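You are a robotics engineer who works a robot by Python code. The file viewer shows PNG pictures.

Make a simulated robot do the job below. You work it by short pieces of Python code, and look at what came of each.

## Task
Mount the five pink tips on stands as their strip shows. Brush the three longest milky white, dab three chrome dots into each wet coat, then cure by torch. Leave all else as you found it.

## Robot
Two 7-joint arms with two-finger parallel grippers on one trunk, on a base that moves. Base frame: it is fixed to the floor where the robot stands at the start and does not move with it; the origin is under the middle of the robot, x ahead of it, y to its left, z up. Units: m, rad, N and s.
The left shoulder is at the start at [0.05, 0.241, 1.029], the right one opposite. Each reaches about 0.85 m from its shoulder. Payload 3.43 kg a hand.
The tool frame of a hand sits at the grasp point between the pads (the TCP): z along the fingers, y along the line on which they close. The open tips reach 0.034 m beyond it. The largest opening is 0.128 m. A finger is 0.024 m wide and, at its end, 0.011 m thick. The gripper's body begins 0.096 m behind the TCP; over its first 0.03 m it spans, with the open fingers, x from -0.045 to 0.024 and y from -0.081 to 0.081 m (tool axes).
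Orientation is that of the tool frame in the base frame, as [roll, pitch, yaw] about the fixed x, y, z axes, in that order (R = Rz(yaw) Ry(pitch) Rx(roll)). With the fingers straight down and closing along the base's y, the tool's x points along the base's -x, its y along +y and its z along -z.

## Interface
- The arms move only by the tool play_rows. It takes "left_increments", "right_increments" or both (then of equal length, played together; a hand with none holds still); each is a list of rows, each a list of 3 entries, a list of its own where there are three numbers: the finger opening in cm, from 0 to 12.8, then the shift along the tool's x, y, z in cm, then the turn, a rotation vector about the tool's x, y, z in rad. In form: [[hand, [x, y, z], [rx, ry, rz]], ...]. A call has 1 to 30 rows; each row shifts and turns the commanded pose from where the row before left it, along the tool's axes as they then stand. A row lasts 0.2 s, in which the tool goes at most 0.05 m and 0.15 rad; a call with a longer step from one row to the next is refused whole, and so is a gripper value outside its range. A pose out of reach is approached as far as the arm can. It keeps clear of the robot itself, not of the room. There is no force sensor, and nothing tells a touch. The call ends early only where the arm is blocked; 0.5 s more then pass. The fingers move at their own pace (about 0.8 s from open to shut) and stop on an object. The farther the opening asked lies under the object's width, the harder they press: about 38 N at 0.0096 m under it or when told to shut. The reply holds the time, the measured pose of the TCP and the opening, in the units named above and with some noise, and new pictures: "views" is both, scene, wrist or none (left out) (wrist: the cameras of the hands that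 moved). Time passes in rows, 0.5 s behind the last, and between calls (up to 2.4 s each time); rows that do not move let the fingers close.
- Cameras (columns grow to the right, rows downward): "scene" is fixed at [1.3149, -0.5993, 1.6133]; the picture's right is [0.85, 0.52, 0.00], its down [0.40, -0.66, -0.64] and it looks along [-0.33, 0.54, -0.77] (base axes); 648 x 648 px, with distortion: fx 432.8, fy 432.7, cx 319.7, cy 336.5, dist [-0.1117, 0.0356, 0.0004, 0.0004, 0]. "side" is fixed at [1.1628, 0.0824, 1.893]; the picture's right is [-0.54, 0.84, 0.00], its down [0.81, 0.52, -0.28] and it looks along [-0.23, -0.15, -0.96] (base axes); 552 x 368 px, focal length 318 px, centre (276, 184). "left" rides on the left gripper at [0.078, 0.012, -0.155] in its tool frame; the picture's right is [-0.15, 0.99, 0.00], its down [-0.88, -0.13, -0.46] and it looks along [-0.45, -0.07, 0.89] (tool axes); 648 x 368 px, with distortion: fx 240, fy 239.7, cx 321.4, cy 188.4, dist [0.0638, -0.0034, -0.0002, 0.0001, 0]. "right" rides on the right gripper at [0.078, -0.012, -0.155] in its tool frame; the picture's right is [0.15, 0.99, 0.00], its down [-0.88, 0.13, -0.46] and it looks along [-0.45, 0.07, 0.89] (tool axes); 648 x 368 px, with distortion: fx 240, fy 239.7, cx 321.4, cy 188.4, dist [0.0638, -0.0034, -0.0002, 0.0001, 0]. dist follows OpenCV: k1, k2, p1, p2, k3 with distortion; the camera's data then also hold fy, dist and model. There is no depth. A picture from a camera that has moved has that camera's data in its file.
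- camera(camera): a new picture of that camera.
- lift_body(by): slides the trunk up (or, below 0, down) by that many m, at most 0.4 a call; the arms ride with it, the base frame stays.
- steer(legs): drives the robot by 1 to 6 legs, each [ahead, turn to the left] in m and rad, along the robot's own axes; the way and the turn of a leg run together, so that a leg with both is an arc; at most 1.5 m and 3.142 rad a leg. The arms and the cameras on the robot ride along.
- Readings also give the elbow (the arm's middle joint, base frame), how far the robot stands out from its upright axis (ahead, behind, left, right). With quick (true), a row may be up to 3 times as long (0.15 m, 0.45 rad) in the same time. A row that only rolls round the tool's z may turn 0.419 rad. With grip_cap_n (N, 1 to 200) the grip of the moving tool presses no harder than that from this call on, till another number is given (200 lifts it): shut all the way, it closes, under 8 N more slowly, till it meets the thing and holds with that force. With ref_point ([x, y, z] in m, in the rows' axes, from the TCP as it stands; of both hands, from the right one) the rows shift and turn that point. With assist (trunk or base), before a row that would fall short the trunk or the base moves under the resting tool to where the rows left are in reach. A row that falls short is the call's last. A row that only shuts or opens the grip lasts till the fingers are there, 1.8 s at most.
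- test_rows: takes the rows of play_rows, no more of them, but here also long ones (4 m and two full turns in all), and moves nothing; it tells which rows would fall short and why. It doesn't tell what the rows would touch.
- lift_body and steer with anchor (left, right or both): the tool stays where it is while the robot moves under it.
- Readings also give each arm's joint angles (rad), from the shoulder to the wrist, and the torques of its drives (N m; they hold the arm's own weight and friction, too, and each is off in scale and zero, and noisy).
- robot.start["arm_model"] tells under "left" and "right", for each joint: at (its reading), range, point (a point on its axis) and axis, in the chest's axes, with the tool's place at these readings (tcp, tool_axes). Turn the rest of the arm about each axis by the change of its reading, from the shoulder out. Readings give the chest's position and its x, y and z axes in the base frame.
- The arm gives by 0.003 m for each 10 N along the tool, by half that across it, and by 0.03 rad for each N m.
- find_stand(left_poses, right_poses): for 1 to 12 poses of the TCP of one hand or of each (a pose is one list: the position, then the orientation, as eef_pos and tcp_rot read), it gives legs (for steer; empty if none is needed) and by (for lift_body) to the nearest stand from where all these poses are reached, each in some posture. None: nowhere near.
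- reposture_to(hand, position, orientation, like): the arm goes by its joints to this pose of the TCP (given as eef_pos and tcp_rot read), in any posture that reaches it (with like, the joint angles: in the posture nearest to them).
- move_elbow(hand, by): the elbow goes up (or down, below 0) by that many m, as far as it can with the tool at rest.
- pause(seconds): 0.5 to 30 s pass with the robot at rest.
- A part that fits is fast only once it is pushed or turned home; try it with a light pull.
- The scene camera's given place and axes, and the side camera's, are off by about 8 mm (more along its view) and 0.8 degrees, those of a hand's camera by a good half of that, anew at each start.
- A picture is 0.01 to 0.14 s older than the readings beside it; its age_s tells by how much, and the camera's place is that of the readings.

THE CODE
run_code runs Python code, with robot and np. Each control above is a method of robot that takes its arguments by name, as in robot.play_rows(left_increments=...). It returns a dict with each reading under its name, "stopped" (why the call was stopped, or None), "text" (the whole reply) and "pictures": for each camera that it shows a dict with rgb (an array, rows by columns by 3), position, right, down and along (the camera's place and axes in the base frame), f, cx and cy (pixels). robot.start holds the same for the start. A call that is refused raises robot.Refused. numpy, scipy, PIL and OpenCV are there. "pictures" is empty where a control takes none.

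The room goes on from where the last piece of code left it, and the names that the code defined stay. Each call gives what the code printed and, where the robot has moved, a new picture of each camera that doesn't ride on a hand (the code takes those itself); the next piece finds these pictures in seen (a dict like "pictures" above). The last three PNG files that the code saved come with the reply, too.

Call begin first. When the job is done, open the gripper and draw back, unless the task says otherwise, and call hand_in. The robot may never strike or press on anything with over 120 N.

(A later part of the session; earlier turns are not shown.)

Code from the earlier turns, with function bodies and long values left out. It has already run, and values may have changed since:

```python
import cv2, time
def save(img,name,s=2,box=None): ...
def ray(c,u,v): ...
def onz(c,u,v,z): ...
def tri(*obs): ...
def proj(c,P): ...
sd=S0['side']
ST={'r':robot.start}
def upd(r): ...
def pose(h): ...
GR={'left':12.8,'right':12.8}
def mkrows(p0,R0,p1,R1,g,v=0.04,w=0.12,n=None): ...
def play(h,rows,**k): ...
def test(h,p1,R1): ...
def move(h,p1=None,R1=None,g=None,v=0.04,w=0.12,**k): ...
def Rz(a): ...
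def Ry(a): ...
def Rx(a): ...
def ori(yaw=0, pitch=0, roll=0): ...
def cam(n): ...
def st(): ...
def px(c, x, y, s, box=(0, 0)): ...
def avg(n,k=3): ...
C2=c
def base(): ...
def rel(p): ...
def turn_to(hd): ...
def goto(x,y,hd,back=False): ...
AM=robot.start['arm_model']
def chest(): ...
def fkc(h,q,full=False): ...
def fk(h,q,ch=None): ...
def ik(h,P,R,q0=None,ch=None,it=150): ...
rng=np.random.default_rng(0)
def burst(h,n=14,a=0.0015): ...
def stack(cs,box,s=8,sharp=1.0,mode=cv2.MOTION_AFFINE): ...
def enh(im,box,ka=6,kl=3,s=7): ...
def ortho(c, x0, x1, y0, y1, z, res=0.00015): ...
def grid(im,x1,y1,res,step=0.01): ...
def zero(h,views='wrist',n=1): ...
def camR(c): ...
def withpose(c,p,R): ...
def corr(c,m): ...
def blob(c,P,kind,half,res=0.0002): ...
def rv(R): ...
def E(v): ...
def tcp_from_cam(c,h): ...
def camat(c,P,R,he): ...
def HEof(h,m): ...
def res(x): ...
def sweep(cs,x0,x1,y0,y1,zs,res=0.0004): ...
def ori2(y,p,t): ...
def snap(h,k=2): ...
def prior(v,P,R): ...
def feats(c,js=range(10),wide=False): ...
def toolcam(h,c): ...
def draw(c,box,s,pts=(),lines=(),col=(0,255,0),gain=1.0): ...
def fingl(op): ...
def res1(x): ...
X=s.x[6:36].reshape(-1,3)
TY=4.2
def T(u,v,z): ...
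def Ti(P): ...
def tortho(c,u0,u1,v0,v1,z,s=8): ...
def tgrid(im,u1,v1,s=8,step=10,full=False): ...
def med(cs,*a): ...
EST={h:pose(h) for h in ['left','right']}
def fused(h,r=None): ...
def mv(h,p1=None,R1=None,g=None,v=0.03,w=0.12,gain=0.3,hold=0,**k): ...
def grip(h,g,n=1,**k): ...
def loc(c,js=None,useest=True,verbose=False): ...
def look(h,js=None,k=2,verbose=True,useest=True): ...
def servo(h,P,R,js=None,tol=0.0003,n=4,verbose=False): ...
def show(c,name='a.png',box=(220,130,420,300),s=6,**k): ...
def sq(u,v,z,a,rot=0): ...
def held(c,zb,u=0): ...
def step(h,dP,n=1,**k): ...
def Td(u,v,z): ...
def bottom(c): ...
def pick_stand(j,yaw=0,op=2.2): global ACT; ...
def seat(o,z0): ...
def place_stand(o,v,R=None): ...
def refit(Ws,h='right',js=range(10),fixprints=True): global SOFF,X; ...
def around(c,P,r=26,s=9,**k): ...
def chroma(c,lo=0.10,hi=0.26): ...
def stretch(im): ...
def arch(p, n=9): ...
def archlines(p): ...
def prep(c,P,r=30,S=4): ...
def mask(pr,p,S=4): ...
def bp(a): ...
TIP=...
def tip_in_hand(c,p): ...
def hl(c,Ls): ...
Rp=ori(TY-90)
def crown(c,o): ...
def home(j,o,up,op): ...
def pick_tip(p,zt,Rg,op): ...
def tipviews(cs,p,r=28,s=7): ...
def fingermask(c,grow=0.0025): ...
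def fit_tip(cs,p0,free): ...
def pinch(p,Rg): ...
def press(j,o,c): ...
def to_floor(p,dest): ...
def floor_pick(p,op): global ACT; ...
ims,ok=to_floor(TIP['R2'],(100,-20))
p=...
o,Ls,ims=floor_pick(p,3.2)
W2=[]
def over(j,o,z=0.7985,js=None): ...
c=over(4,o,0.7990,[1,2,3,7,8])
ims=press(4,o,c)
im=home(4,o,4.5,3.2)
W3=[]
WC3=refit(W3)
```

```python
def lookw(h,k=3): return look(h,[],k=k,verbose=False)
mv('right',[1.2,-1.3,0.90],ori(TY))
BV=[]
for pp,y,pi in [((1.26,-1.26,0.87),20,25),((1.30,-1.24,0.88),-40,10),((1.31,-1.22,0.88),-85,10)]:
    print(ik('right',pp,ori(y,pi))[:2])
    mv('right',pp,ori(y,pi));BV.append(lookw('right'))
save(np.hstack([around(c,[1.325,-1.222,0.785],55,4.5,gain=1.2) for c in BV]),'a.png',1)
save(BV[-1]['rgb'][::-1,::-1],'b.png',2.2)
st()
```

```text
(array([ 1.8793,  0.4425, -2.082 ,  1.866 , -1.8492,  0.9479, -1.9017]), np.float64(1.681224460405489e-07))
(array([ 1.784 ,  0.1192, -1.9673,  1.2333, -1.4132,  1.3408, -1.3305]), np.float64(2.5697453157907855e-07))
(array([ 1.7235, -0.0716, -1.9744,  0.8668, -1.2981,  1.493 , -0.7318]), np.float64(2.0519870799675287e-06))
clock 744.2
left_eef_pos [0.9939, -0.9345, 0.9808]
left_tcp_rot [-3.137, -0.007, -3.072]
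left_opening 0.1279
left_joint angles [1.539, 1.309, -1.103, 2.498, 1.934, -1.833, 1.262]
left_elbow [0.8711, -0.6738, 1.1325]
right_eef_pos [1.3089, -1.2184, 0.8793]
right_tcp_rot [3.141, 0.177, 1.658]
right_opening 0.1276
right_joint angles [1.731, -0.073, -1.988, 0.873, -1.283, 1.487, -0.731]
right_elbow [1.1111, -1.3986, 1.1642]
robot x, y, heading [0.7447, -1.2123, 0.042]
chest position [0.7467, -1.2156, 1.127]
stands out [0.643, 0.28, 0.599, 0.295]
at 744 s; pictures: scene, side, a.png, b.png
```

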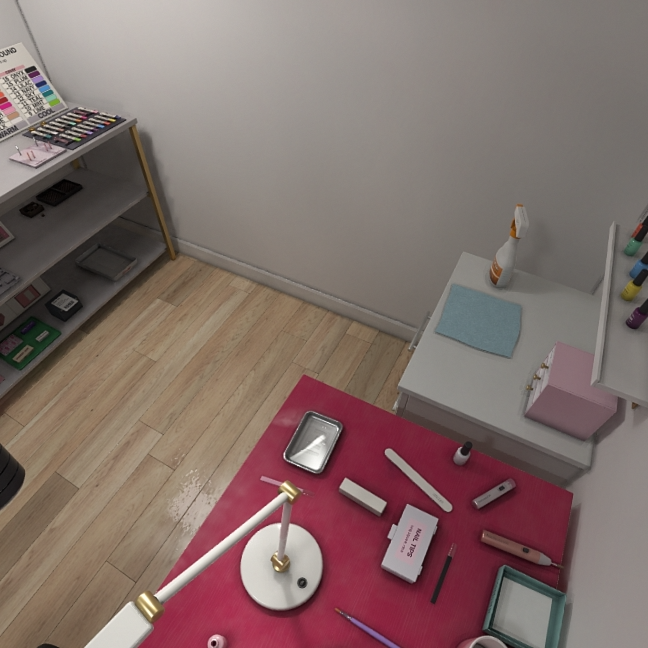

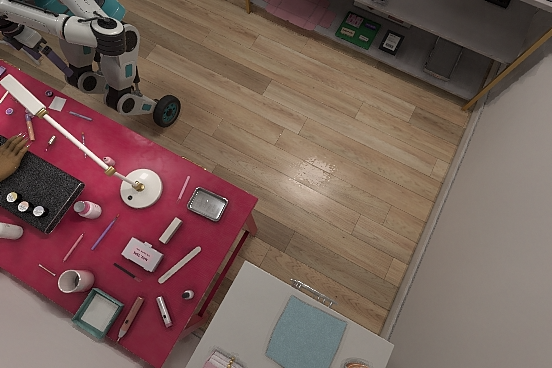

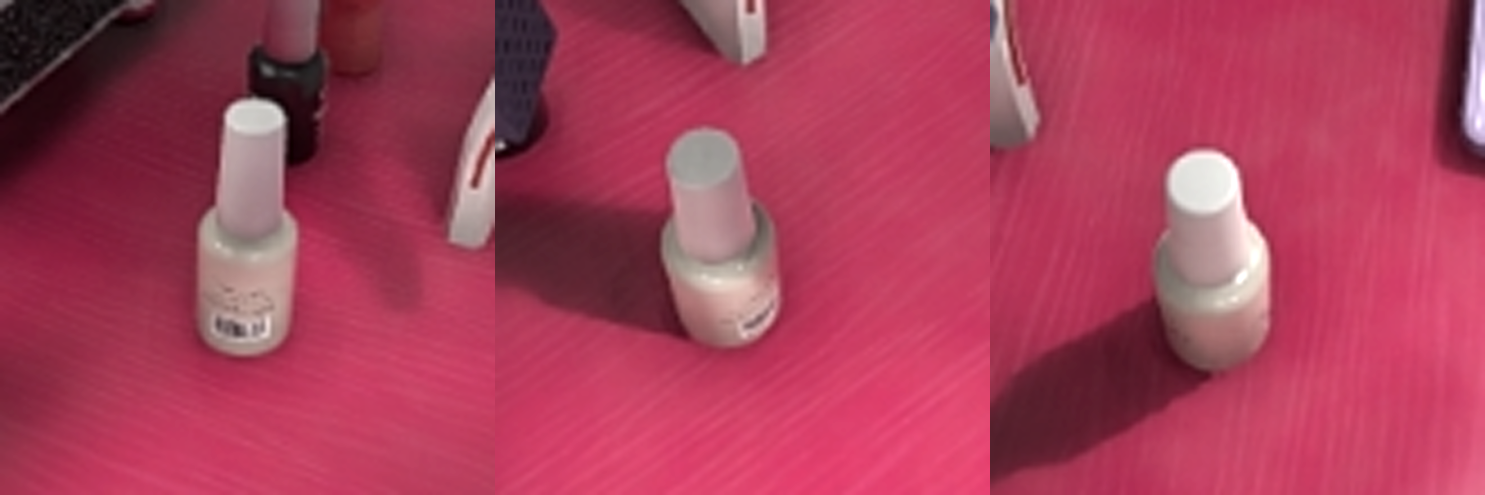

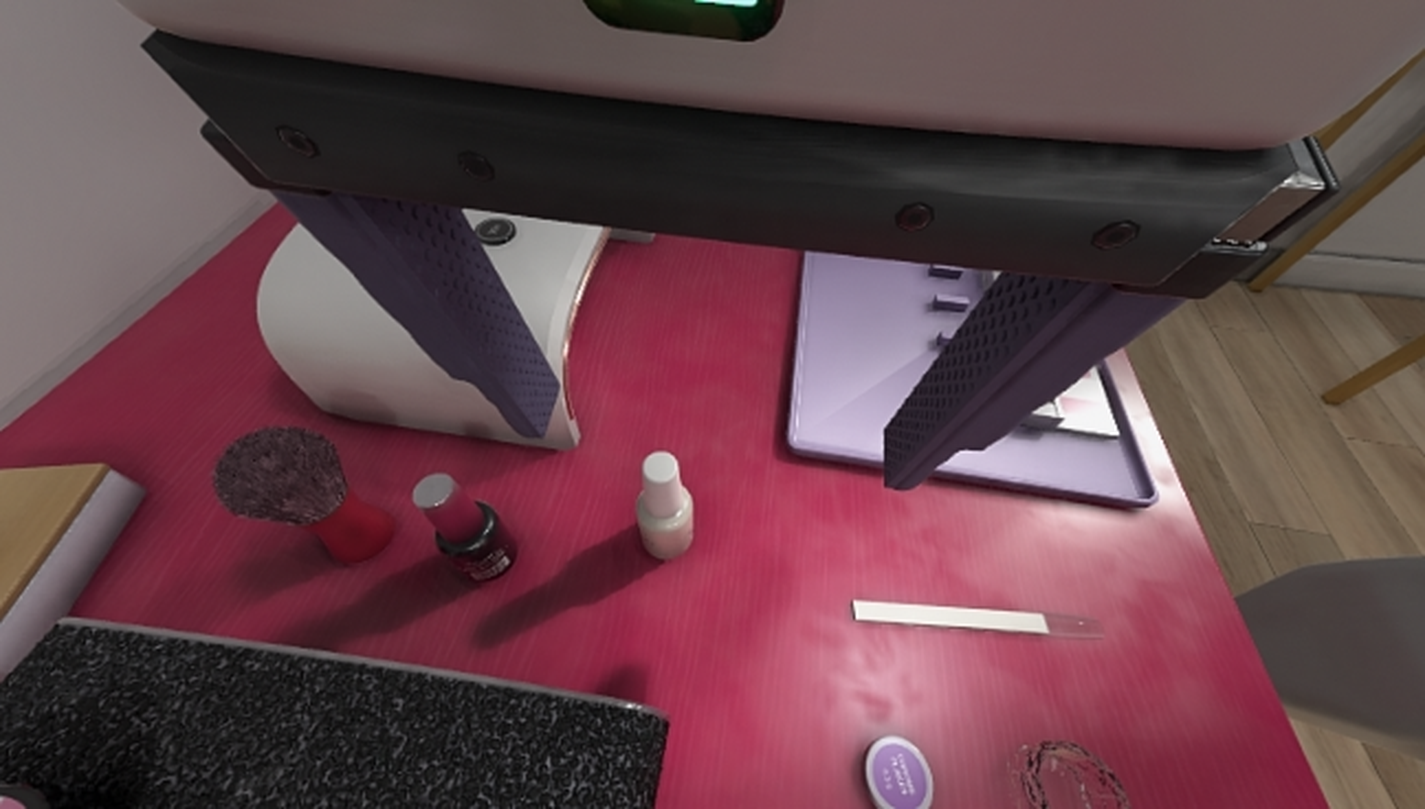

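```python
def apx(c,P,r,s,x,y):
    u,v=proj(c,np.array(P,float));x0=int(np.clip(647-u,r,647-r))-r;y0=int(np.clip(367-v,r,367-r))-r
    return (c,)+px(c,x,y,s,(x0,y0))
P0=[1.325,-1.222,0.785]
top,e=tri(apx(BV[0],P0,55,4.5,255,116),apx(BV[1],P0,55,4.5,703-495,158),apx(BV[2],P0,55,4.5,1203-990,182));print(top,e)
def circ(C,r,ax=None,n=25):
    t=np.linspace(0,2*np.pi,n);a=np.array([0,0,1.]) if ax is None else np.array(ax,float);e1=np.cross(a,[0.3,0.5,0.8]);e1/=np.linalg.norm(e1);e2=np.cross(a,e1)
    return [np.array(C)+r*(np.cos(x)*e1+np.sin(x)*e2) for x in t]
BOT0=top.copy()
ls=[circ(top,0.0065),circ([top[0],top[1],0.789],0.0082),circ([top[0],top[1],0.785],0.0125),circ([top[0],top[1],0.752],0.0125)]
save(np.hstack([around(c,P0,40,6,lines=ls,gain=1.2) for c in BV]),'a.png',1)
```

```text
[ 1.3307 -1.2175  0.8236] [0.0002, 0.0001, 0.0003]
at 744 s; pictures: a.png
```

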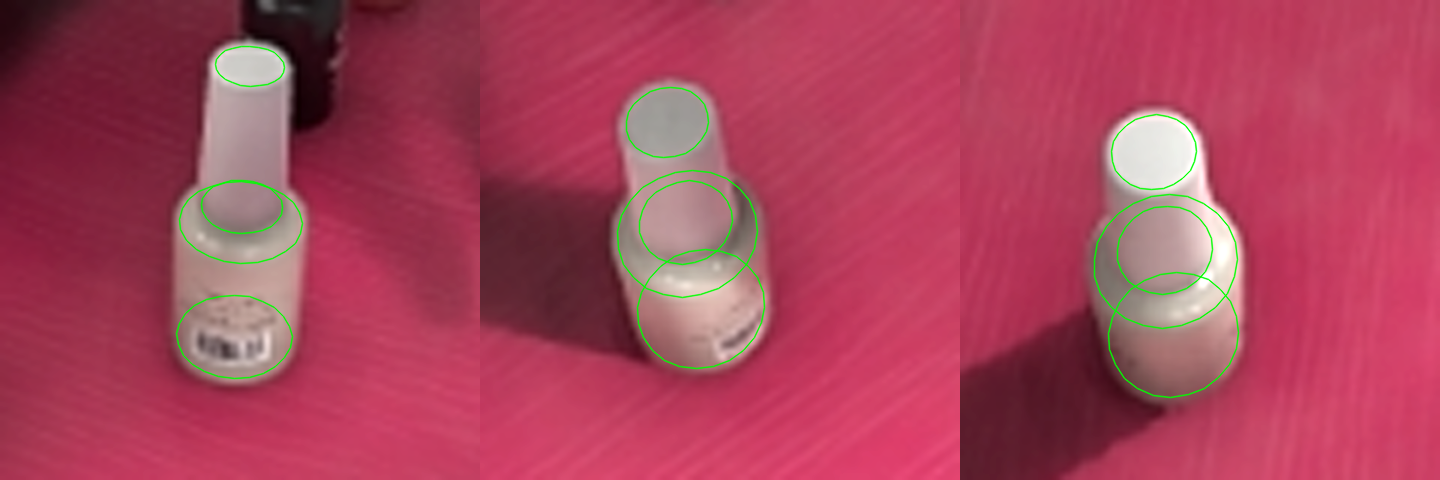

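```python
BH=np.array([1.17,-1.225,0.855])
lo,hi=np.array(AM['left']['range']).T
def iks(h,P,R,n=25):
    lo,hi=np.array(AM[h]['range']).T;out=[]
    for k in range(n):
        q0=np.array(ST['r'][h+'_joint angles']) if k==0 else lo+(hi-lo)*rng.uniform(0.15,0.85,7)
        q,e,pts=ik(h,P,R,q0,it=80)
        if e<1e-4: out.append((np.min(np.minimum(q-lo,hi-q)),q,pts[3],k))
    return out
for yaw in(-40,-60):
  for roll in(0,180):
    R=ori(yaw,75,roll);P=BH-R[:,2]*0.012
    o_=iks('left',P,R,14);print(yaw,roll)
    for m,q,el,k in ([x for x in o_ if x[3]==0]+sorted(o_,key=lambda x:-x[0])[:3]): print('   ',k,round(m,2),q.round(2),el.round(3))
for y in(30,-90,-200,-290):
    print(y,ik('right',BH+[0,0,0.06],ori(y),[1.8,0.6,-2,1.8,-1.5,1.3,-2.0-np.radians(y)])[:2])
```

```text
-40 0
    0 0.28 [ 0.7   0.72 -1.51  2.23 -0.48 -0.78  1.32] [ 0.936 -0.775  0.94 ]
    3 0.28 [ 1.29  0.6  -2.14  2.23  2.55  1.04 -1.27] [ 1.032 -0.801  1.044]
    12 0.28 [ 1.19  0.64 -2.03  2.23 -0.58 -0.99  1.77] [ 1.015 -0.79   1.023]
    7 0.28 [ 1.25  0.62 -2.1   2.23 -0.59 -1.02  1.83] [ 1.025 -0.796  1.035]
-40 180
    0 0.03 [-0.17  0.23 -0.56  2.23  0.28 -0.66  2.97] [ 0.748 -0.915  0.824]
    11 0.28 [ 1.21  0.64 -2.06  2.23 -0.58 -1.   -1.35] [ 1.019 -0.792  1.027]
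    9 0.28 [ 0.62  0.72 -1.43  2.23 -0.45 -0.75 -1.89] [ 0.924 -0.777  0.928]
    6 0.28 [ 0.52  0.7  -1.32  2.23 -0.4  -0.72 -2.01] [ 0.905 -0.782  0.913]
-60 0
    0 0.42 [ 0.7   0.84 -1.34  2.1   0.22 -0.21  0.67] [ 0.922 -0.748  0.96 ]
    2 0.42 [ 0.97  0.85 -1.65  2.1  -0.5  -0.24  1.51] [ 0.956 -0.744  1.002]
    0 0.42 [ 0.7   0.84 -1.34  2.1   0.22 -0.21  0.67] [ 0.922 -0.748  0.96 ]
    10 0.42 [ 0.44  0.77 -1.03  2.1   0.78 -0.31 -0.02] [ 0.887 -0.765  0.918]
-60 180
    0 0.03 [ 0.36  0.73 -0.93  2.1   0.88 -0.37  2.97] [ 0.874 -0.775  0.904]
    7 0.42 [ 0.26  0.66 -0.81  2.1  -2.18  0.45 -0.32] [ 0.857 -0.79   0.886]
    8 0.42 [ 0.11  0.52 -0.61  2.1  -2.1   0.61 -0.53] [ 0.827 -0.826  0.856]
    12 0.42 [ 0.04  0.42 -0.51  2.1  -2.09  0.72 -0.63] [ 0.81  -0.854  0.841]
30 (array([ 1.8544,  0.292 , -1.8274,  1.7122, -1.3212,  1.3675, -2.2622]), np.float64(3.2351196875866975e-06))
-90 (array([ 1.8544,  0.2921, -1.8274,  1.7123, -1.3212,  1.3675, -0.1678]), np.float64(3.233789184289892e-06))
-200 (array([ 1.8544,  0.2921, -1.8274,  1.7124, -1.3212,  1.3675,  1.7522]), np.float64(3.2299944240164986e-06))
-290 (array([ 2.3475, -0.0237, -2.4386,  1.7121, -0.6296,  0.8658,  2.9529]), np.float64(1.0666316383707271e-06))
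at 744 s; pictures: none, as the robot has not moved
```

```python
EST['left']=fused('left')
RL=ori(-40,75,180);PL0=BH-RL[:,2]*0.09+[0,0,0.07]
mv('left',[1.02,-1.0,0.97],ori(-10,15),g=6)
print(test('left',PL0,ori(-40,75,0))['text'])
mv('left',PL0,ori(-40,75,0));print(ST['r']['left_joint angles'],ST['r']['left_elbow'])
q=ST['r']['left_joint angles']
print(ik('left',PL0,ori(-40,75,30),q)[0],ik('left',PL0,ori(-40,75,-30),q)[0])
```

```text
off target left [-26.3  65.2  11.3] [-0.027  0.267 -0.243] clock: 745.0
left_eef_pos: [0.9939, -0.9345, 0.9808]
left_tcp_rot: [-3.137, -0.007, -3.072]
left_opening: 0.0604
left_joint angles: [1.541, 1.309, -1.103, 2.498, 1.934, -1.833, 1.262]
left_joint torqu
left hand would fall short: row 1, 2, 3, 4, 5, 6, 7, 8, 9, 10, 11, 12, 13 (row 1: joint 4 at its end (1 is at the shoulder); short by 0.014 m and 0.087 rad; the last pose is in reach with the trunk moved by 0.05 m; with assist the robot looks for a place from which the rows are in reach)
  off target left [-105.7  229.5   33.5] [-0.487  1.223 -0.638] clock: 745.5
left_eef_pos: [0.9977, -0.9391, 0.9817]
left_tcp_rot: [-3.132, 0.018, -3.089]
left_opening: 0.0604
left_joint angles: [1.541, 1.295, -1.1, 2.506, 1.916, -1.819, 1.264]
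left_joint torques:
[1.541, 1.295, -1.1, 2.506, 1.916, -1.819, 1.264] [0.8748, -0.6747, 1.134]
[ 1.2482  0.8991 -1.9949  2.4833 -0.5723 -0.9092  1.1719] [ 1.196   0.9126 -1.9405  2.4833 -0.5591 -0.89    2.1805]
at 746 s; pictures: scene, side
```

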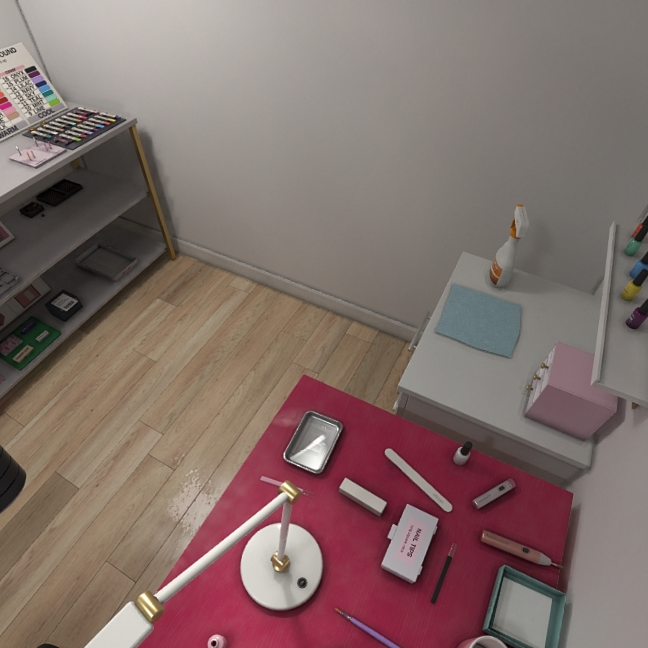

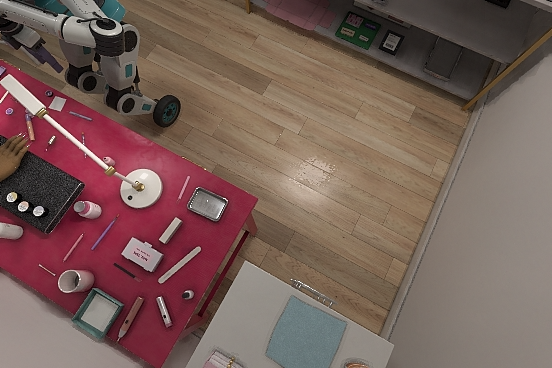

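```python
def why(r):
    L=r['text'].split('\n');return [l for l in L if 'short' in l or 'block' in l]
def mv(h,p1=None,R1=None,g=None,v=0.03,w=0.12,gain=0.3,hold=0,strict=True,**k):
    p0,R0=EST[h]
    p1=p0 if p1 is None else np.array(p1,float);R1=R0 if R1 is None else R1
    if g is not None: GR[h]=g
    rows=mkrows(p0,R0,p1,R1,GR[h],v,w)+[[GR[h],[0,0,0],[0,0,0]]]*hold
    r=play(h,rows,**k);pm,Rm=fused(h);e=pm-p1;er=rv(R1.T@Rm)
    if np.linalg.norm(e)>0.004 or np.linalg.norm(er)>0.02 or r.get('stopped'):
        print('  off target',h,(e*1000).round(1),er.round(3),why(r));EST[h]=(pm,Rm)
        if strict and (np.linalg.norm(e)>0.008 or np.linalg.norm(er)>0.05 or r.get('stopped')): raise RuntimeError('off target')
    else: EST[h]=(p1+gain*e,R1@E(gain*er))
    return r
mv('right',[1.25,-1.30,0.92],ori(-40));mv('right',[1.22,-1.42,0.92],ori(4))
def atw(W,R): return np.array(W)+0.236*R[:,2]
RL=ori(-50,75,180)
for Wp,R in [((1.08,-1.04,1.19),ori(0,0)),((1.08,-1.05,1.12),ori(-25,25)),((1.06,-1.04,1.04),ori(-50,50)),((1.03,-1.02,0.99),ori(-50,75))]:
    t=test('left',atw(Wp,R),R)['text'];print(atw(Wp,R),t)
    if 'every' not in t:break
    mv('left',atw(Wp,R),R);print(ST['r']['left_joint angles'],ST['r']['left_elbow'])
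```

```text
[ 1.08  -1.04   0.954] every row is in reach
[1.492, 0.777, -1.255, 2.218, 1.686, -1.813, 1.407] [1.0114, -0.7587, 1.1189]
[ 1.1704 -1.0922  0.9061] every row is in reach
[1.332, 0.775, -1.368, 2.229, 1.105, -1.436, 0.948] [1.0067, -0.758, 1.0879]
[ 1.1762 -1.1785  0.8883] every row is in reach
[1.098, 0.81, -1.415, 2.262, 0.695, -0.881, 0.675] [0.9822, -0.7506, 1.027]
[ 1.1765 -1.1946  0.9289] every row is in reach
[0.731, 0.871, -1.223, 2.306, 0.14, -0.531, 0.862] [0.9231, -0.7391, 0.9759]
at 755 s; pictures: scene, side
```

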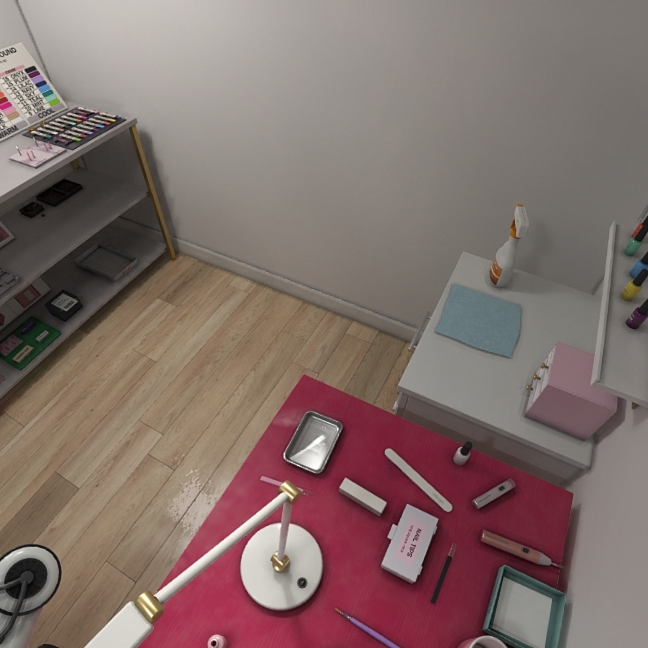

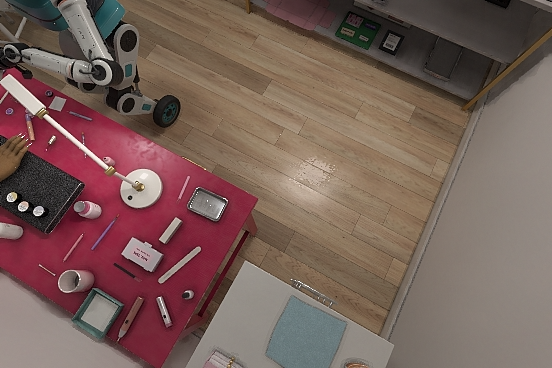

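```python
mv('left',None,ori(-50,75,90));mv('left',None,RL)
PLw=BH-RL[:,2]*0.085
mv('left',PLw,RL,g=5.5);print(PLw,ST['r']['left_joint angles'],ST['r']['left_elbow'])
YB=0
mv('right',[1.29,-1.30,0.92],ori(YB),g=3.6)
mv('right',[BOT0[0],BOT0[1],0.90],ori(YB));print(ST['r']['right_joint angles'])
mv('right',[BOT0[0],BOT0[1],0.868],ori(YB),v=0.012);c=lookw('right')
ims=[around(c,[BOT0[0],BOT0[1],0.81],45,5,lines=ls,gain=1.2)]
mv('right',[BOT0[0],BOT0[1],0.832],ori(YB),v=0.008);c=lookw('right');print(c['Pt'])
ims.append(around(c,[BOT0[0],BOT0[1],0.81],45,5,lines=ls,gain=1.2))
save(np.hstack(ims),'a.png',1.3)
cl=cam('left');save(cl['rgb'],'b.png',2)
```

```text
[ 1.1172 -1.1621  0.877 ] [1.316, 0.97, -2.173, 2.372, -0.833, -0.667, -1.236] [0.9547, -0.718, 1.0693]
[1.681, 0.01, -1.808, 0.808, -1.323, 1.48, -2.321]
[ 1.3301 -1.2159  0.8323]
at 771 s; pictures: scene, side, a.png, b.png
```

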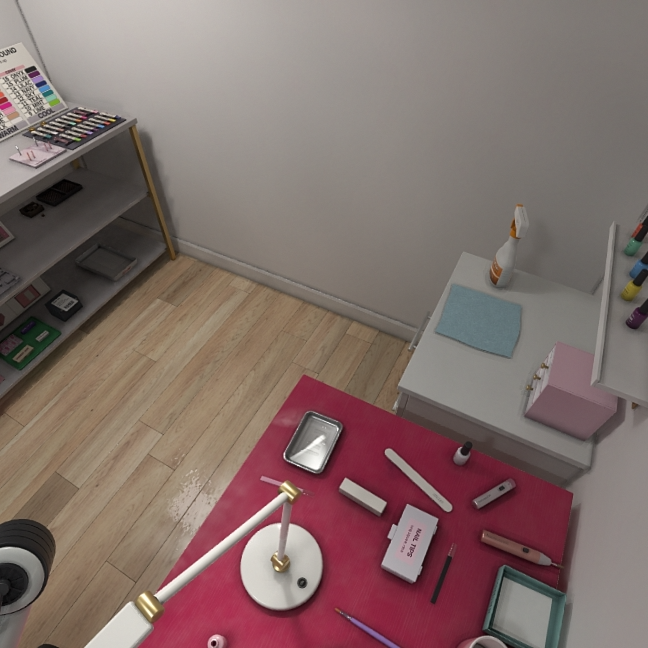

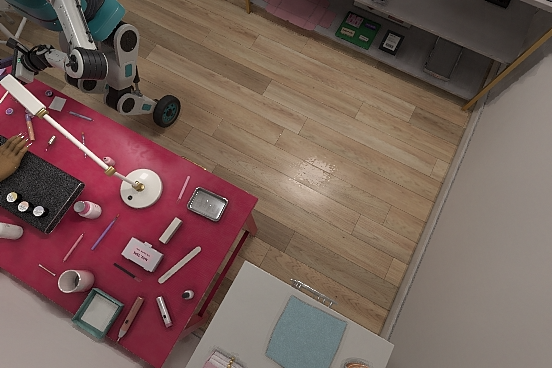

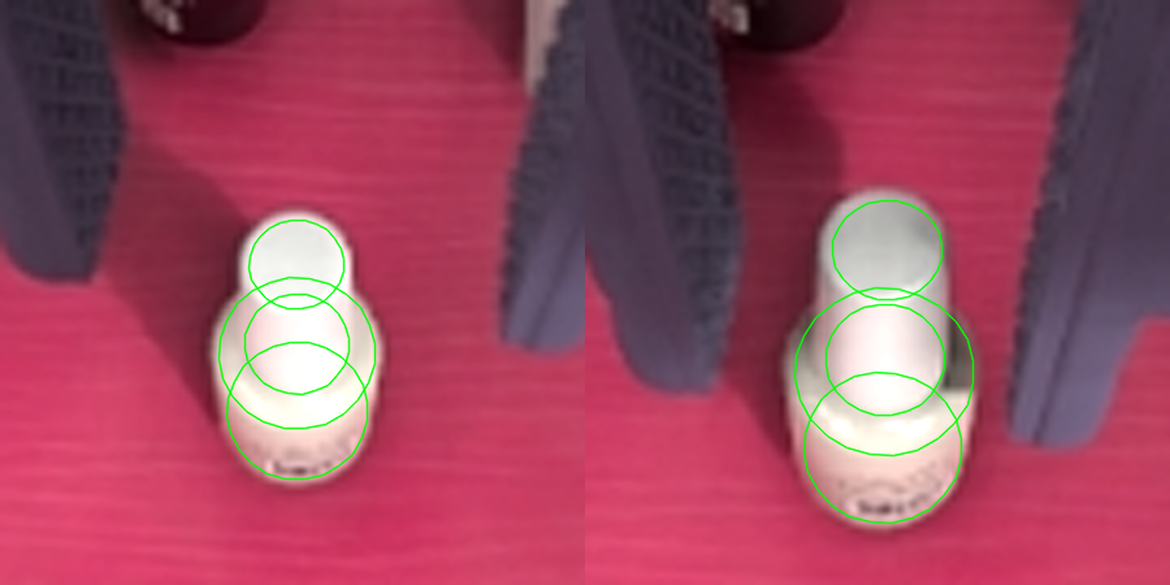

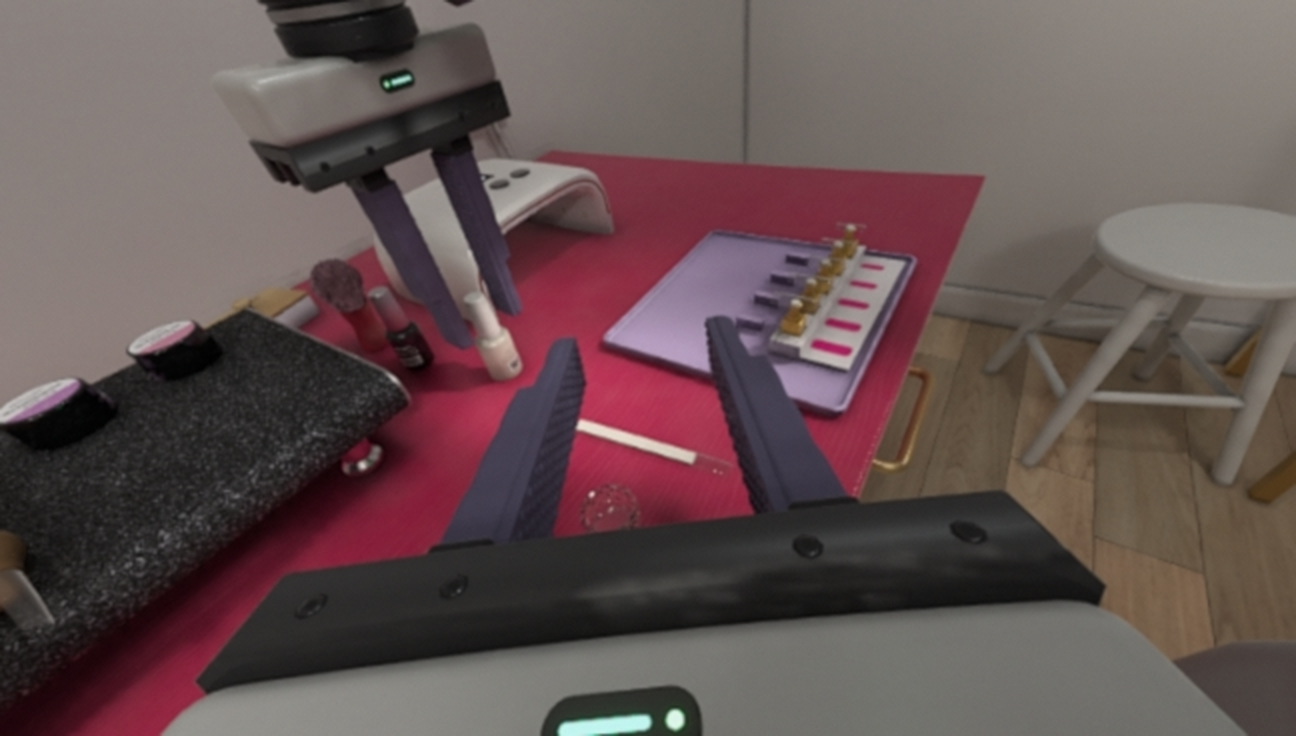

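```python
mv('right',[BOT0[0]+0.0002,BOT0[1]+0.0003,0.828],ori(YB),v=0.004,gain=0);c=lookw('right');print(c['Pt'])
print(grip('right',0,grip_cap_n=30));c=lookw('right');PB_PICK=c['Pt'].copy();RB_PICK=c['Rt'].copy();print(PB_PICK)
ims=[draw(c,(280,170,365,260),6,gain=1.1)]
mv('right',[BOT0[0],BOT0[1],0.85],ori(YB),v=0.008)
mv('right',[BOT0[0],BOT0[1],0.915],ori(YB),v=0.02)
PR0=BH+[0,0,0.060]
mv('right',PR0,ori(YB),v=0.02);c=lookw('right');print(c['op']);ims.append(draw(c,(280,170,365,260),6,gain=1.1))
save(np.hstack(ims),'a.png',1)
mv('right',PR0+[0,0,0.03],ori(-90),w=0.2);mv('right',PR0+[0,0,0.04],ori(-250),w=0.2) if False else None
cl=cam('left');save(cl['rgb'],'b.png',2.4)
```

```text
[ 1.3306 -1.2185  0.828 ]
0.0163
[ 1.3305 -1.2187  0.828 ]
0.0163
Traceback (most recent call last):
  File "code87", line 10, in <module>
    mv('right',PR0+[0,0,0.03],ori(-90),w=0.2);mv('right',PR0+[0,0,0.04],ori(-250),w=0.2) if False else None
    ~~^^^^^^^^^^^^^^^^^^^^^^^^^^^^^^^^^^^^^^^
  File "code85", line 9, in mv
    r=play(h,rows,**k);pm,Rm=fused(h);e=pm-p1;er=rv(R1.T@Rm)
  File "code3", line 21, in play
    r=upd(robot.play_rows(**{h+'_increments':rows[i:i+30]},**k))
          ~~~~~~~~~~~~~~~^^^^^^^^^^^^^^^^^^^^^^^^^^^^^^^^^^^^^^
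Refused: row 1 steps farther than a row can; nothing moved
at 778 s; pictures: scene, side, a.png
```

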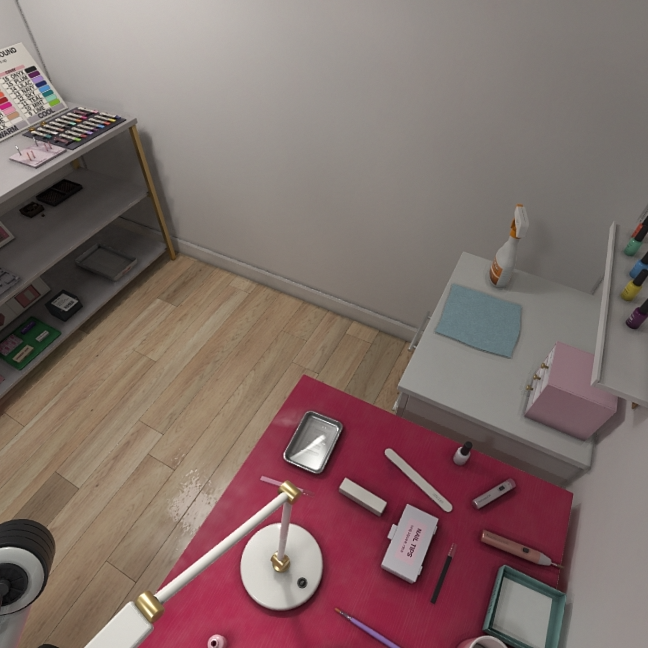

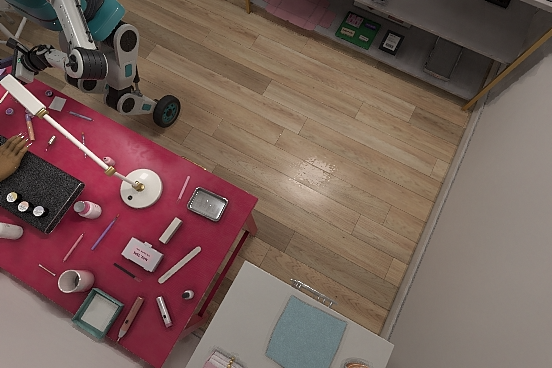

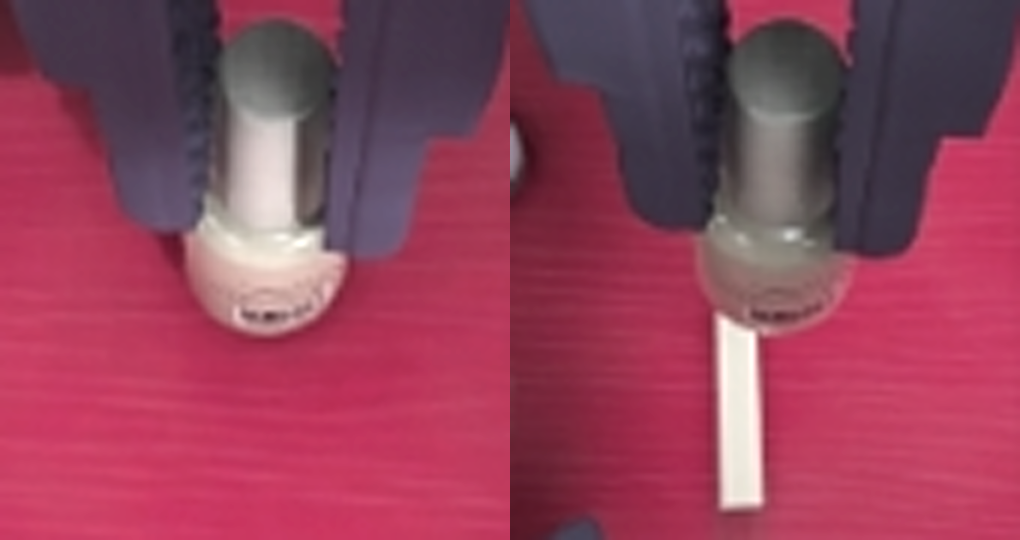

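```python
for y in(-90,-170,-245): mv('right',PR0+[0,0,0.045],ori(y),w=0.14)
print(ST['r']['right_joint angles'])
mv('left',BH-RL[:,2]*0.03,RL)
Bl=burst('left',10,0.001)
save(Bl[-1]['rgb'],'b.png',2)
```

```text
[2.349, 0.082, -2.302, 1.695, -0.73, 1.03, 2.241]
at 792 s; pictures: scene, side, b.png
```

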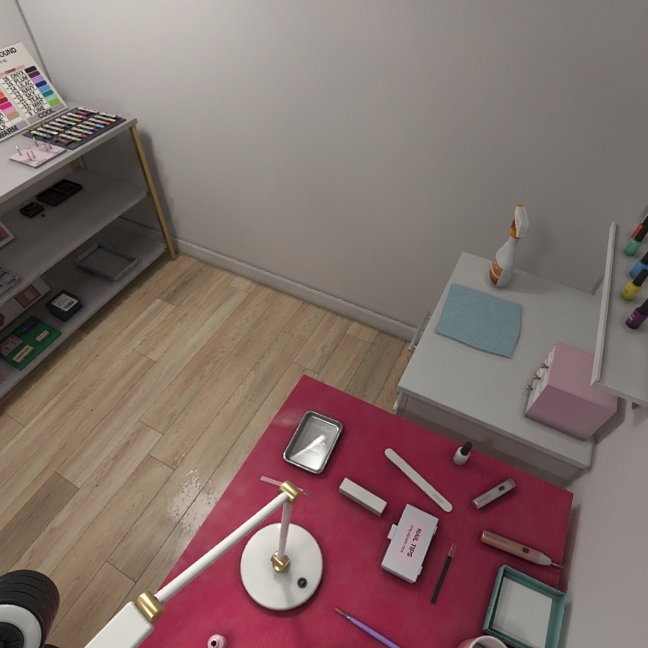

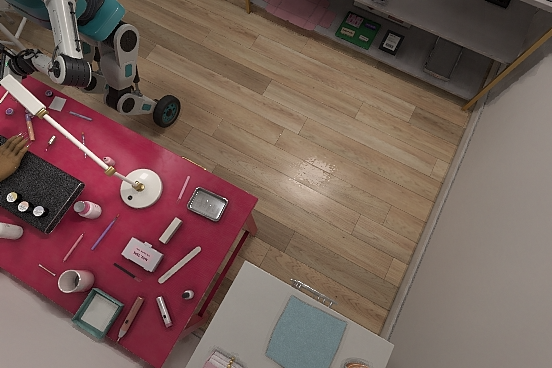

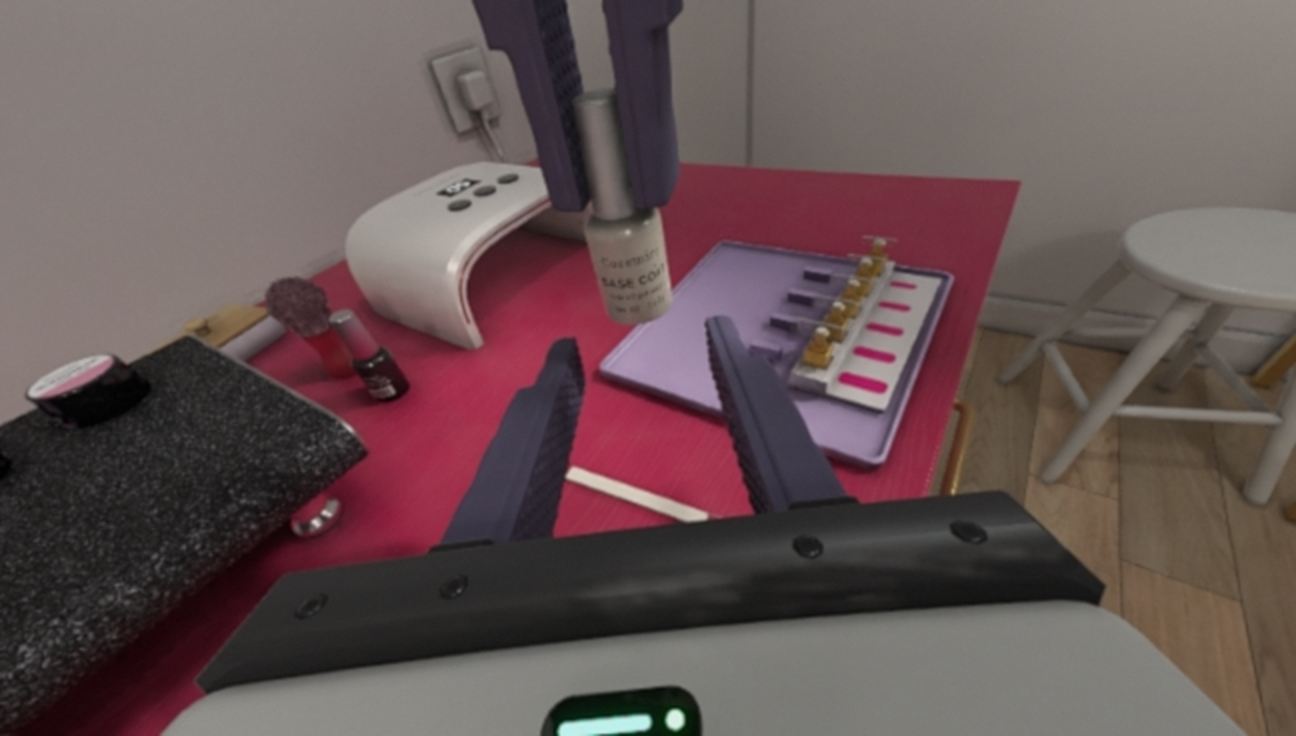

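```python
mv('left',PLw,RL)
for y in(-170,-90,0): mv('right',PR0+[0,0,0.02],ori(y),w=0.14)
mv('right',[PB_PICK[0],PB_PICK[1],0.915],ori(YB),v=0.02)
mv('right',PB_PICK+[0,0,0.015],ori(YB),v=0.015);c=lookw('right')
mv('right',PB_PICK+[0,0,-0.0003],ori(YB),v=0.004,gain=0);c=lookw('right');print(c['Pt'],c['tq'])
grip('right',3.6)
mv('right',PB_PICK+[0,0,0.07],ori(YB),v=0.015);c=lookw('right')
save(around(c,[BOT0[0],BOT0[1],0.80],45,6,lines=ls,gain=1.1),'a.png',1)
for n,(x,y) in dict(j1=(165,160),j2=(228,168),j5=(567,265)).items(): print(n,onz(C2,*px(C2,x,y,2.4),0.84))
for (u,v) in [(12,197),(24,207),(39,211)]: print(onz(sd,u,v,0.84))
```

```text
[ 1.3299 -1.2198  0.8282] [15.32  1.06  4.36 -1.3  -0.03  0.01  0.04]
j1 [ 1.4295 -0.6608  0.84  ]
j2 [ 1.4451 -0.7124  0.84  ]
j5 [ 1.4575 -1.0578  0.84  ]
[ 1.4379 -0.8114  0.84  ]
[ 1.4407 -0.7518  0.84  ]
[ 1.4231 -0.6995  0.84  ]
at 809 s; pictures: scene, side, a.png
```

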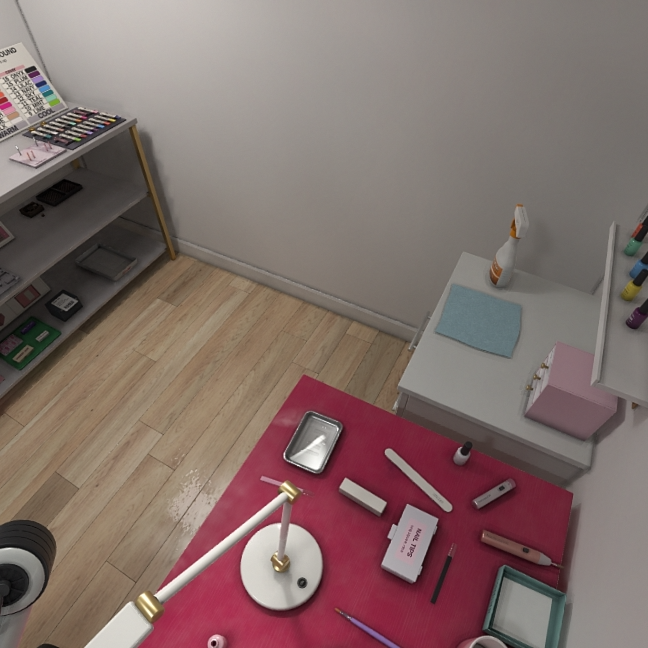

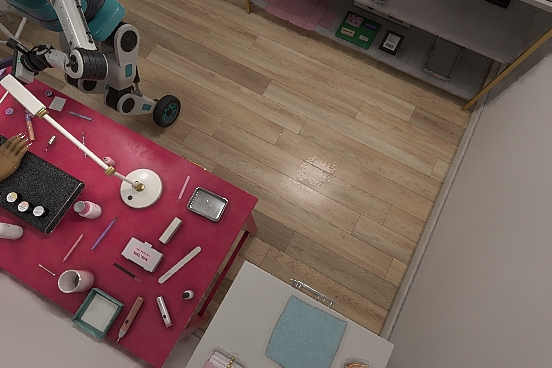

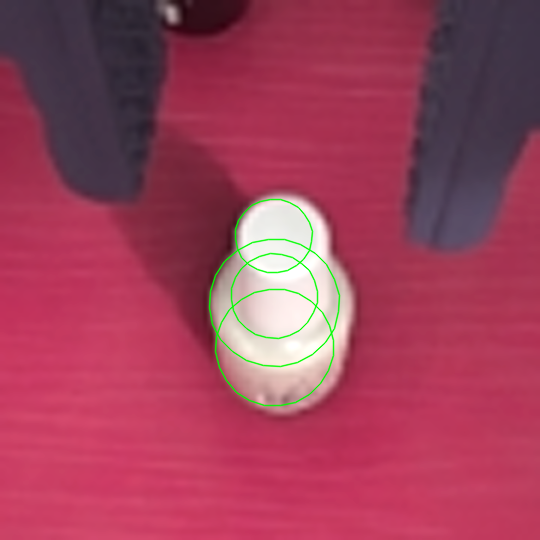

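```python
def resync():
    for h in('left','right'): EST[h]=fused(h)
mv('right',[1.27,-1.30,0.93],ori(0))
b,h=base();mv('right',rel([0.42,-0.21,0.98]),ori(h))
upd(robot.steer(legs=[[-0.41,0]]))
goto(0.29,-0.09,3)
upd(robot.steer(legs=[[0.33,0]]));resync();st()
```

```text
(array([ 0.2955, -0.0741,  0.    ]), np.float64(4.182591904455009))
clock 830.7
left_eef_pos [0.9903, 0.0109, 0.8743]
left_tcp_rot [3.139, -1.31, -0.844]
left_opening 0.0556
left_joint angles [1.306, 0.965, -2.171, 2.361, -0.843, -0.667, -1.23]
left_elbow [0.8167, 0.4516, 1.0684]
right_eef_pos [1.0507, -0.2282, 0.9787]
right_tcp_rot [3.139, 0.001, -3.076]
right_opening 0.0363
right_joint angles [1.998, 0.843, -1.817, 1.937, -1.279, 1.541, -2.08]
right_elbow [0.9024, -0.4922, 1.2171]
robot x, y, heading [0.6196, -0.0515, 0.072]
chest position [0.6217, -0.0519, 1.1299]
stands out [0.464, 0.28, 0.555, 0.525]
at 831 s; pictures: scene, side
```

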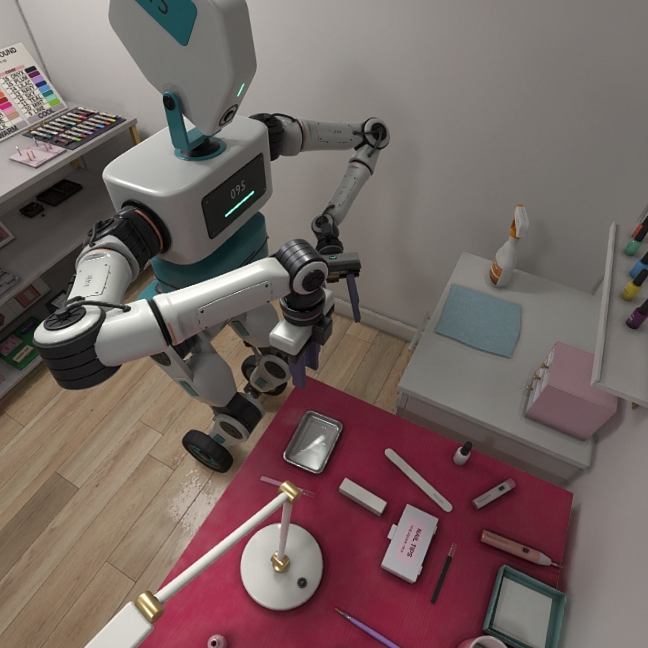

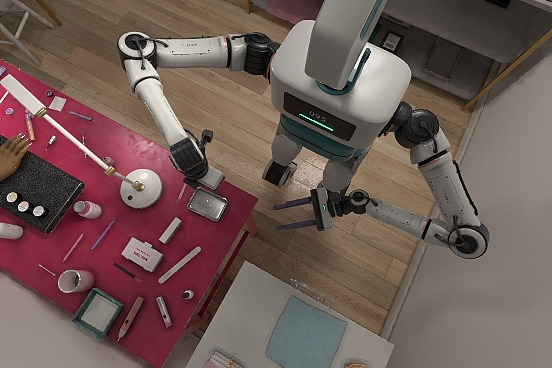

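```python
mv('right',[1.08,-0.2,0.97],ori(10,10),g=10)
upd(robot.steer(legs=[[0.09,0]]));resync();print(base())
BV=[]
for pp,y,pi in [((1.31,-0.14,0.90),15,25),((1.38,-0.21,0.89),35,35),((1.39,-0.13,0.89),-15,35)]:
    q,e,pts=ik('right',pp,ori(y,pi));print(q.round(2),e,pts[3])
    mv('right',pp,ori(y,pi));BV.append(lookw('right'))
P0=[1.373,-0.127,0.79];P1=[1.463,-0.167,0.765]
save(np.vstack([np.hstack([around(c,P,50,5,gain=1.6) for c in BV]) for P in(P0,P1)]),'a.png',1)
```

```text
(array([ 0.7066, -0.0418,  0.    ]), np.float64(4.068000345428844))
[ 1.75  0.57 -1.87  1.6  -1.78  1.08 -2.22] 1.457146855596885e-05 [ 1.0538 -0.4139  1.1714]
[ 1.66  0.74 -1.87  1.41 -1.57  0.74 -2.97] 0.005607964686096972 [ 1.0295 -0.46    1.1475]
[ 1.65  0.29 -1.86  1.23 -2.03  1.2  -1.7 ] 1.2192509751787558e-06 [ 1.0819 -0.3289  1.1484]
at 840 s; pictures: scene, side, a.png
```

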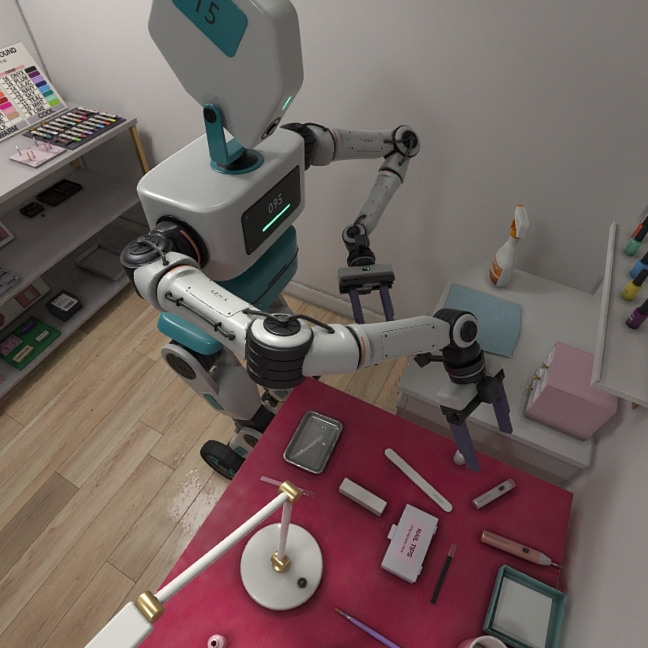

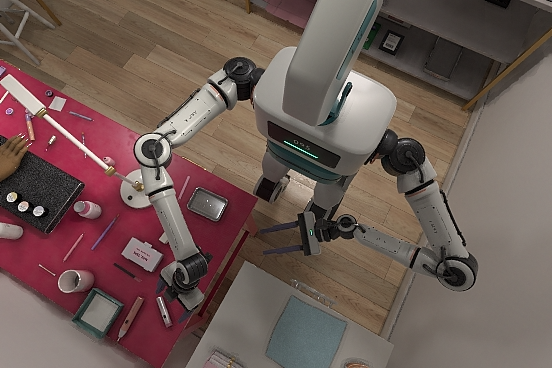

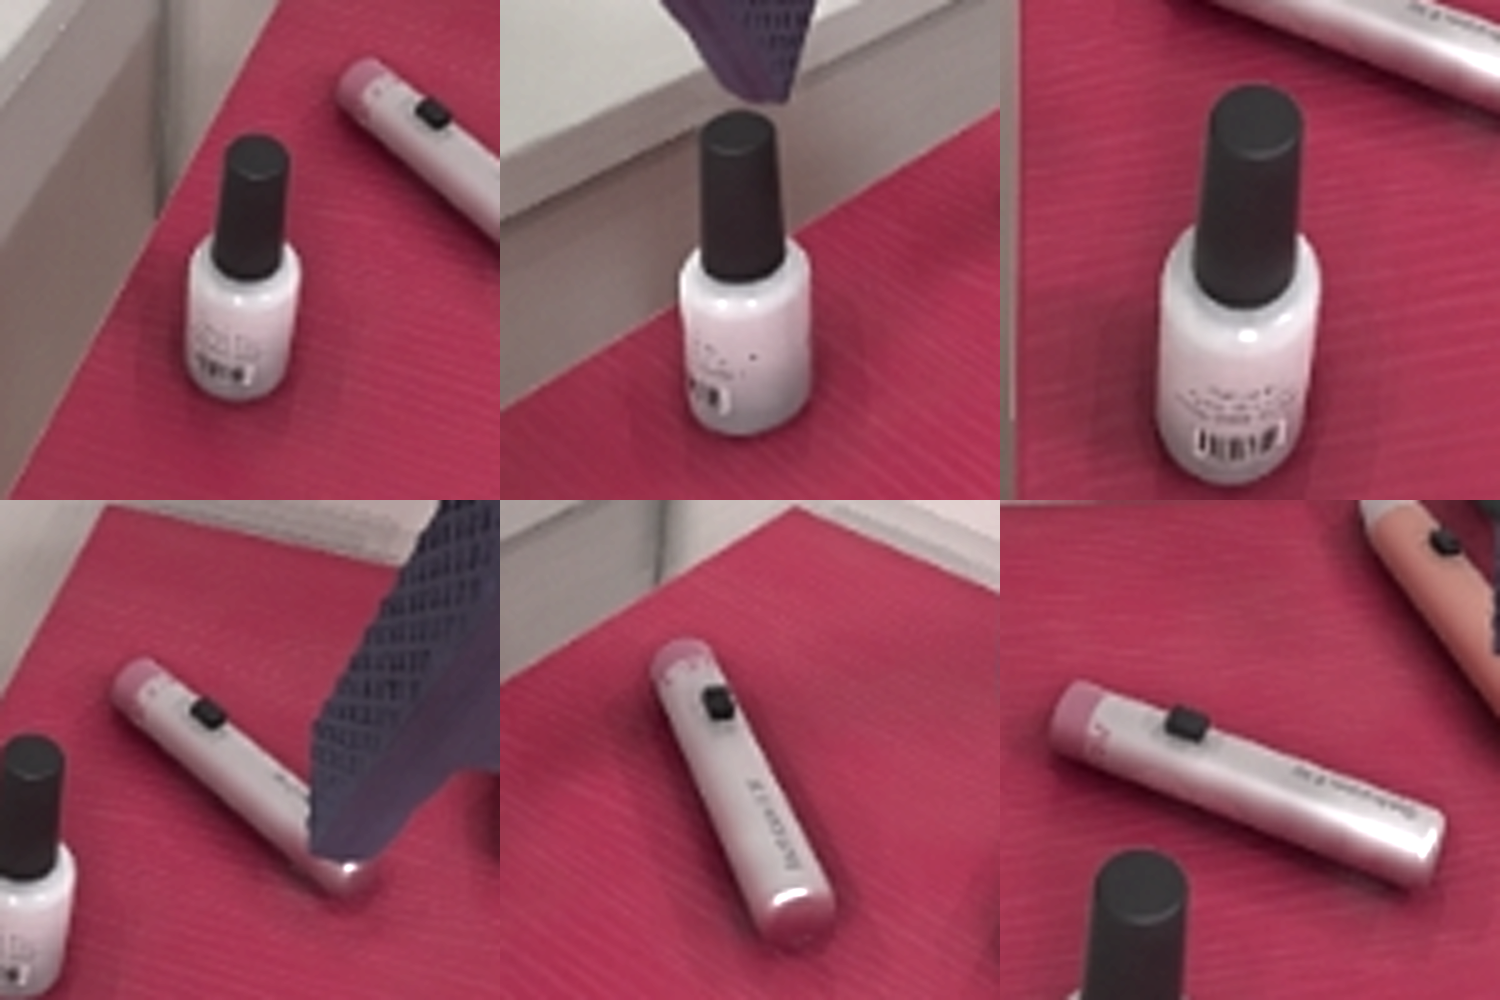

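```python
top,e=tri(apx(BV[0],P0,50,5,257,156),apx(BV[1],P0,50,5,738-500,131),apx(BV[2],P0,50,5,1257-1000,122));print(top,e)
BOT1=top.copy()
btn,e=tri(apx(BV[0],P1,50,5,209,709-500),apx(BV[1],P1,50,5,718-500,699-500),apx(BV[2],P1,50,5,1187-1000,718-500));print(btn,e)
zc=0.7595
for c,pts in zip(BV,[[(135,685),(345,872)],[(681-500,668),(795-500,912)],[(1078-1000,720),(1420-1000,852)]]):
    print([onz(*apx(c,P1,50,5,x,y-500),zc) for x,y in pts])
A=onz(*apx(BV[2],P1,50,5,72,218),zc);Bq=onz(*apx(BV[2],P1,50,5,424,353),zc);ax=(A-Bq)/np.linalg.norm(A-Bq);print(A,Bq,np.linalg.norm(A-Bq),np.degrees(np.arctan2(ax[1],ax[0])))
ls=[circ(top,0.0072),circ([top[0],top[1],0.792],0.009),circ([top[0],top[1],0.788],0.0135),circ([top[0],top[1],0.752],0.0135)]
lt=[circ(A,0.0095,ax),circ(Bq,0.0095,ax),[A,Bq]]
save(np.vstack([np.hstack([around(c,P,50,5,gain=1.6,lines=ls+lt) for c in BV]) for P in(P0,P1)]),'a.png',1)
```

```text
[ 1.3719 -0.1253  0.8229] [0.0004, 0.0002, 0.0002]
[ 1.4685 -0.1495  0.7716] [0.0005, 0.0008, 0.0004]
[array([ 1.4843, -0.1224,  0.7595]), array([ 1.4331, -0.201 ,  0.7595])]
[array([ 1.4828, -0.1235,  0.7595]), array([ 1.4341, -0.2042,  0.7595])]
[array([ 1.4832, -0.1231,  0.7595]), array([ 1.4338, -0.2018,  0.7595])]
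[ 1.484  -0.1216  0.7595] [ 1.4335 -0.2027  0.7595] 0.09552921571397333 58.0658579886288
at 840 s; pictures: a.png
```

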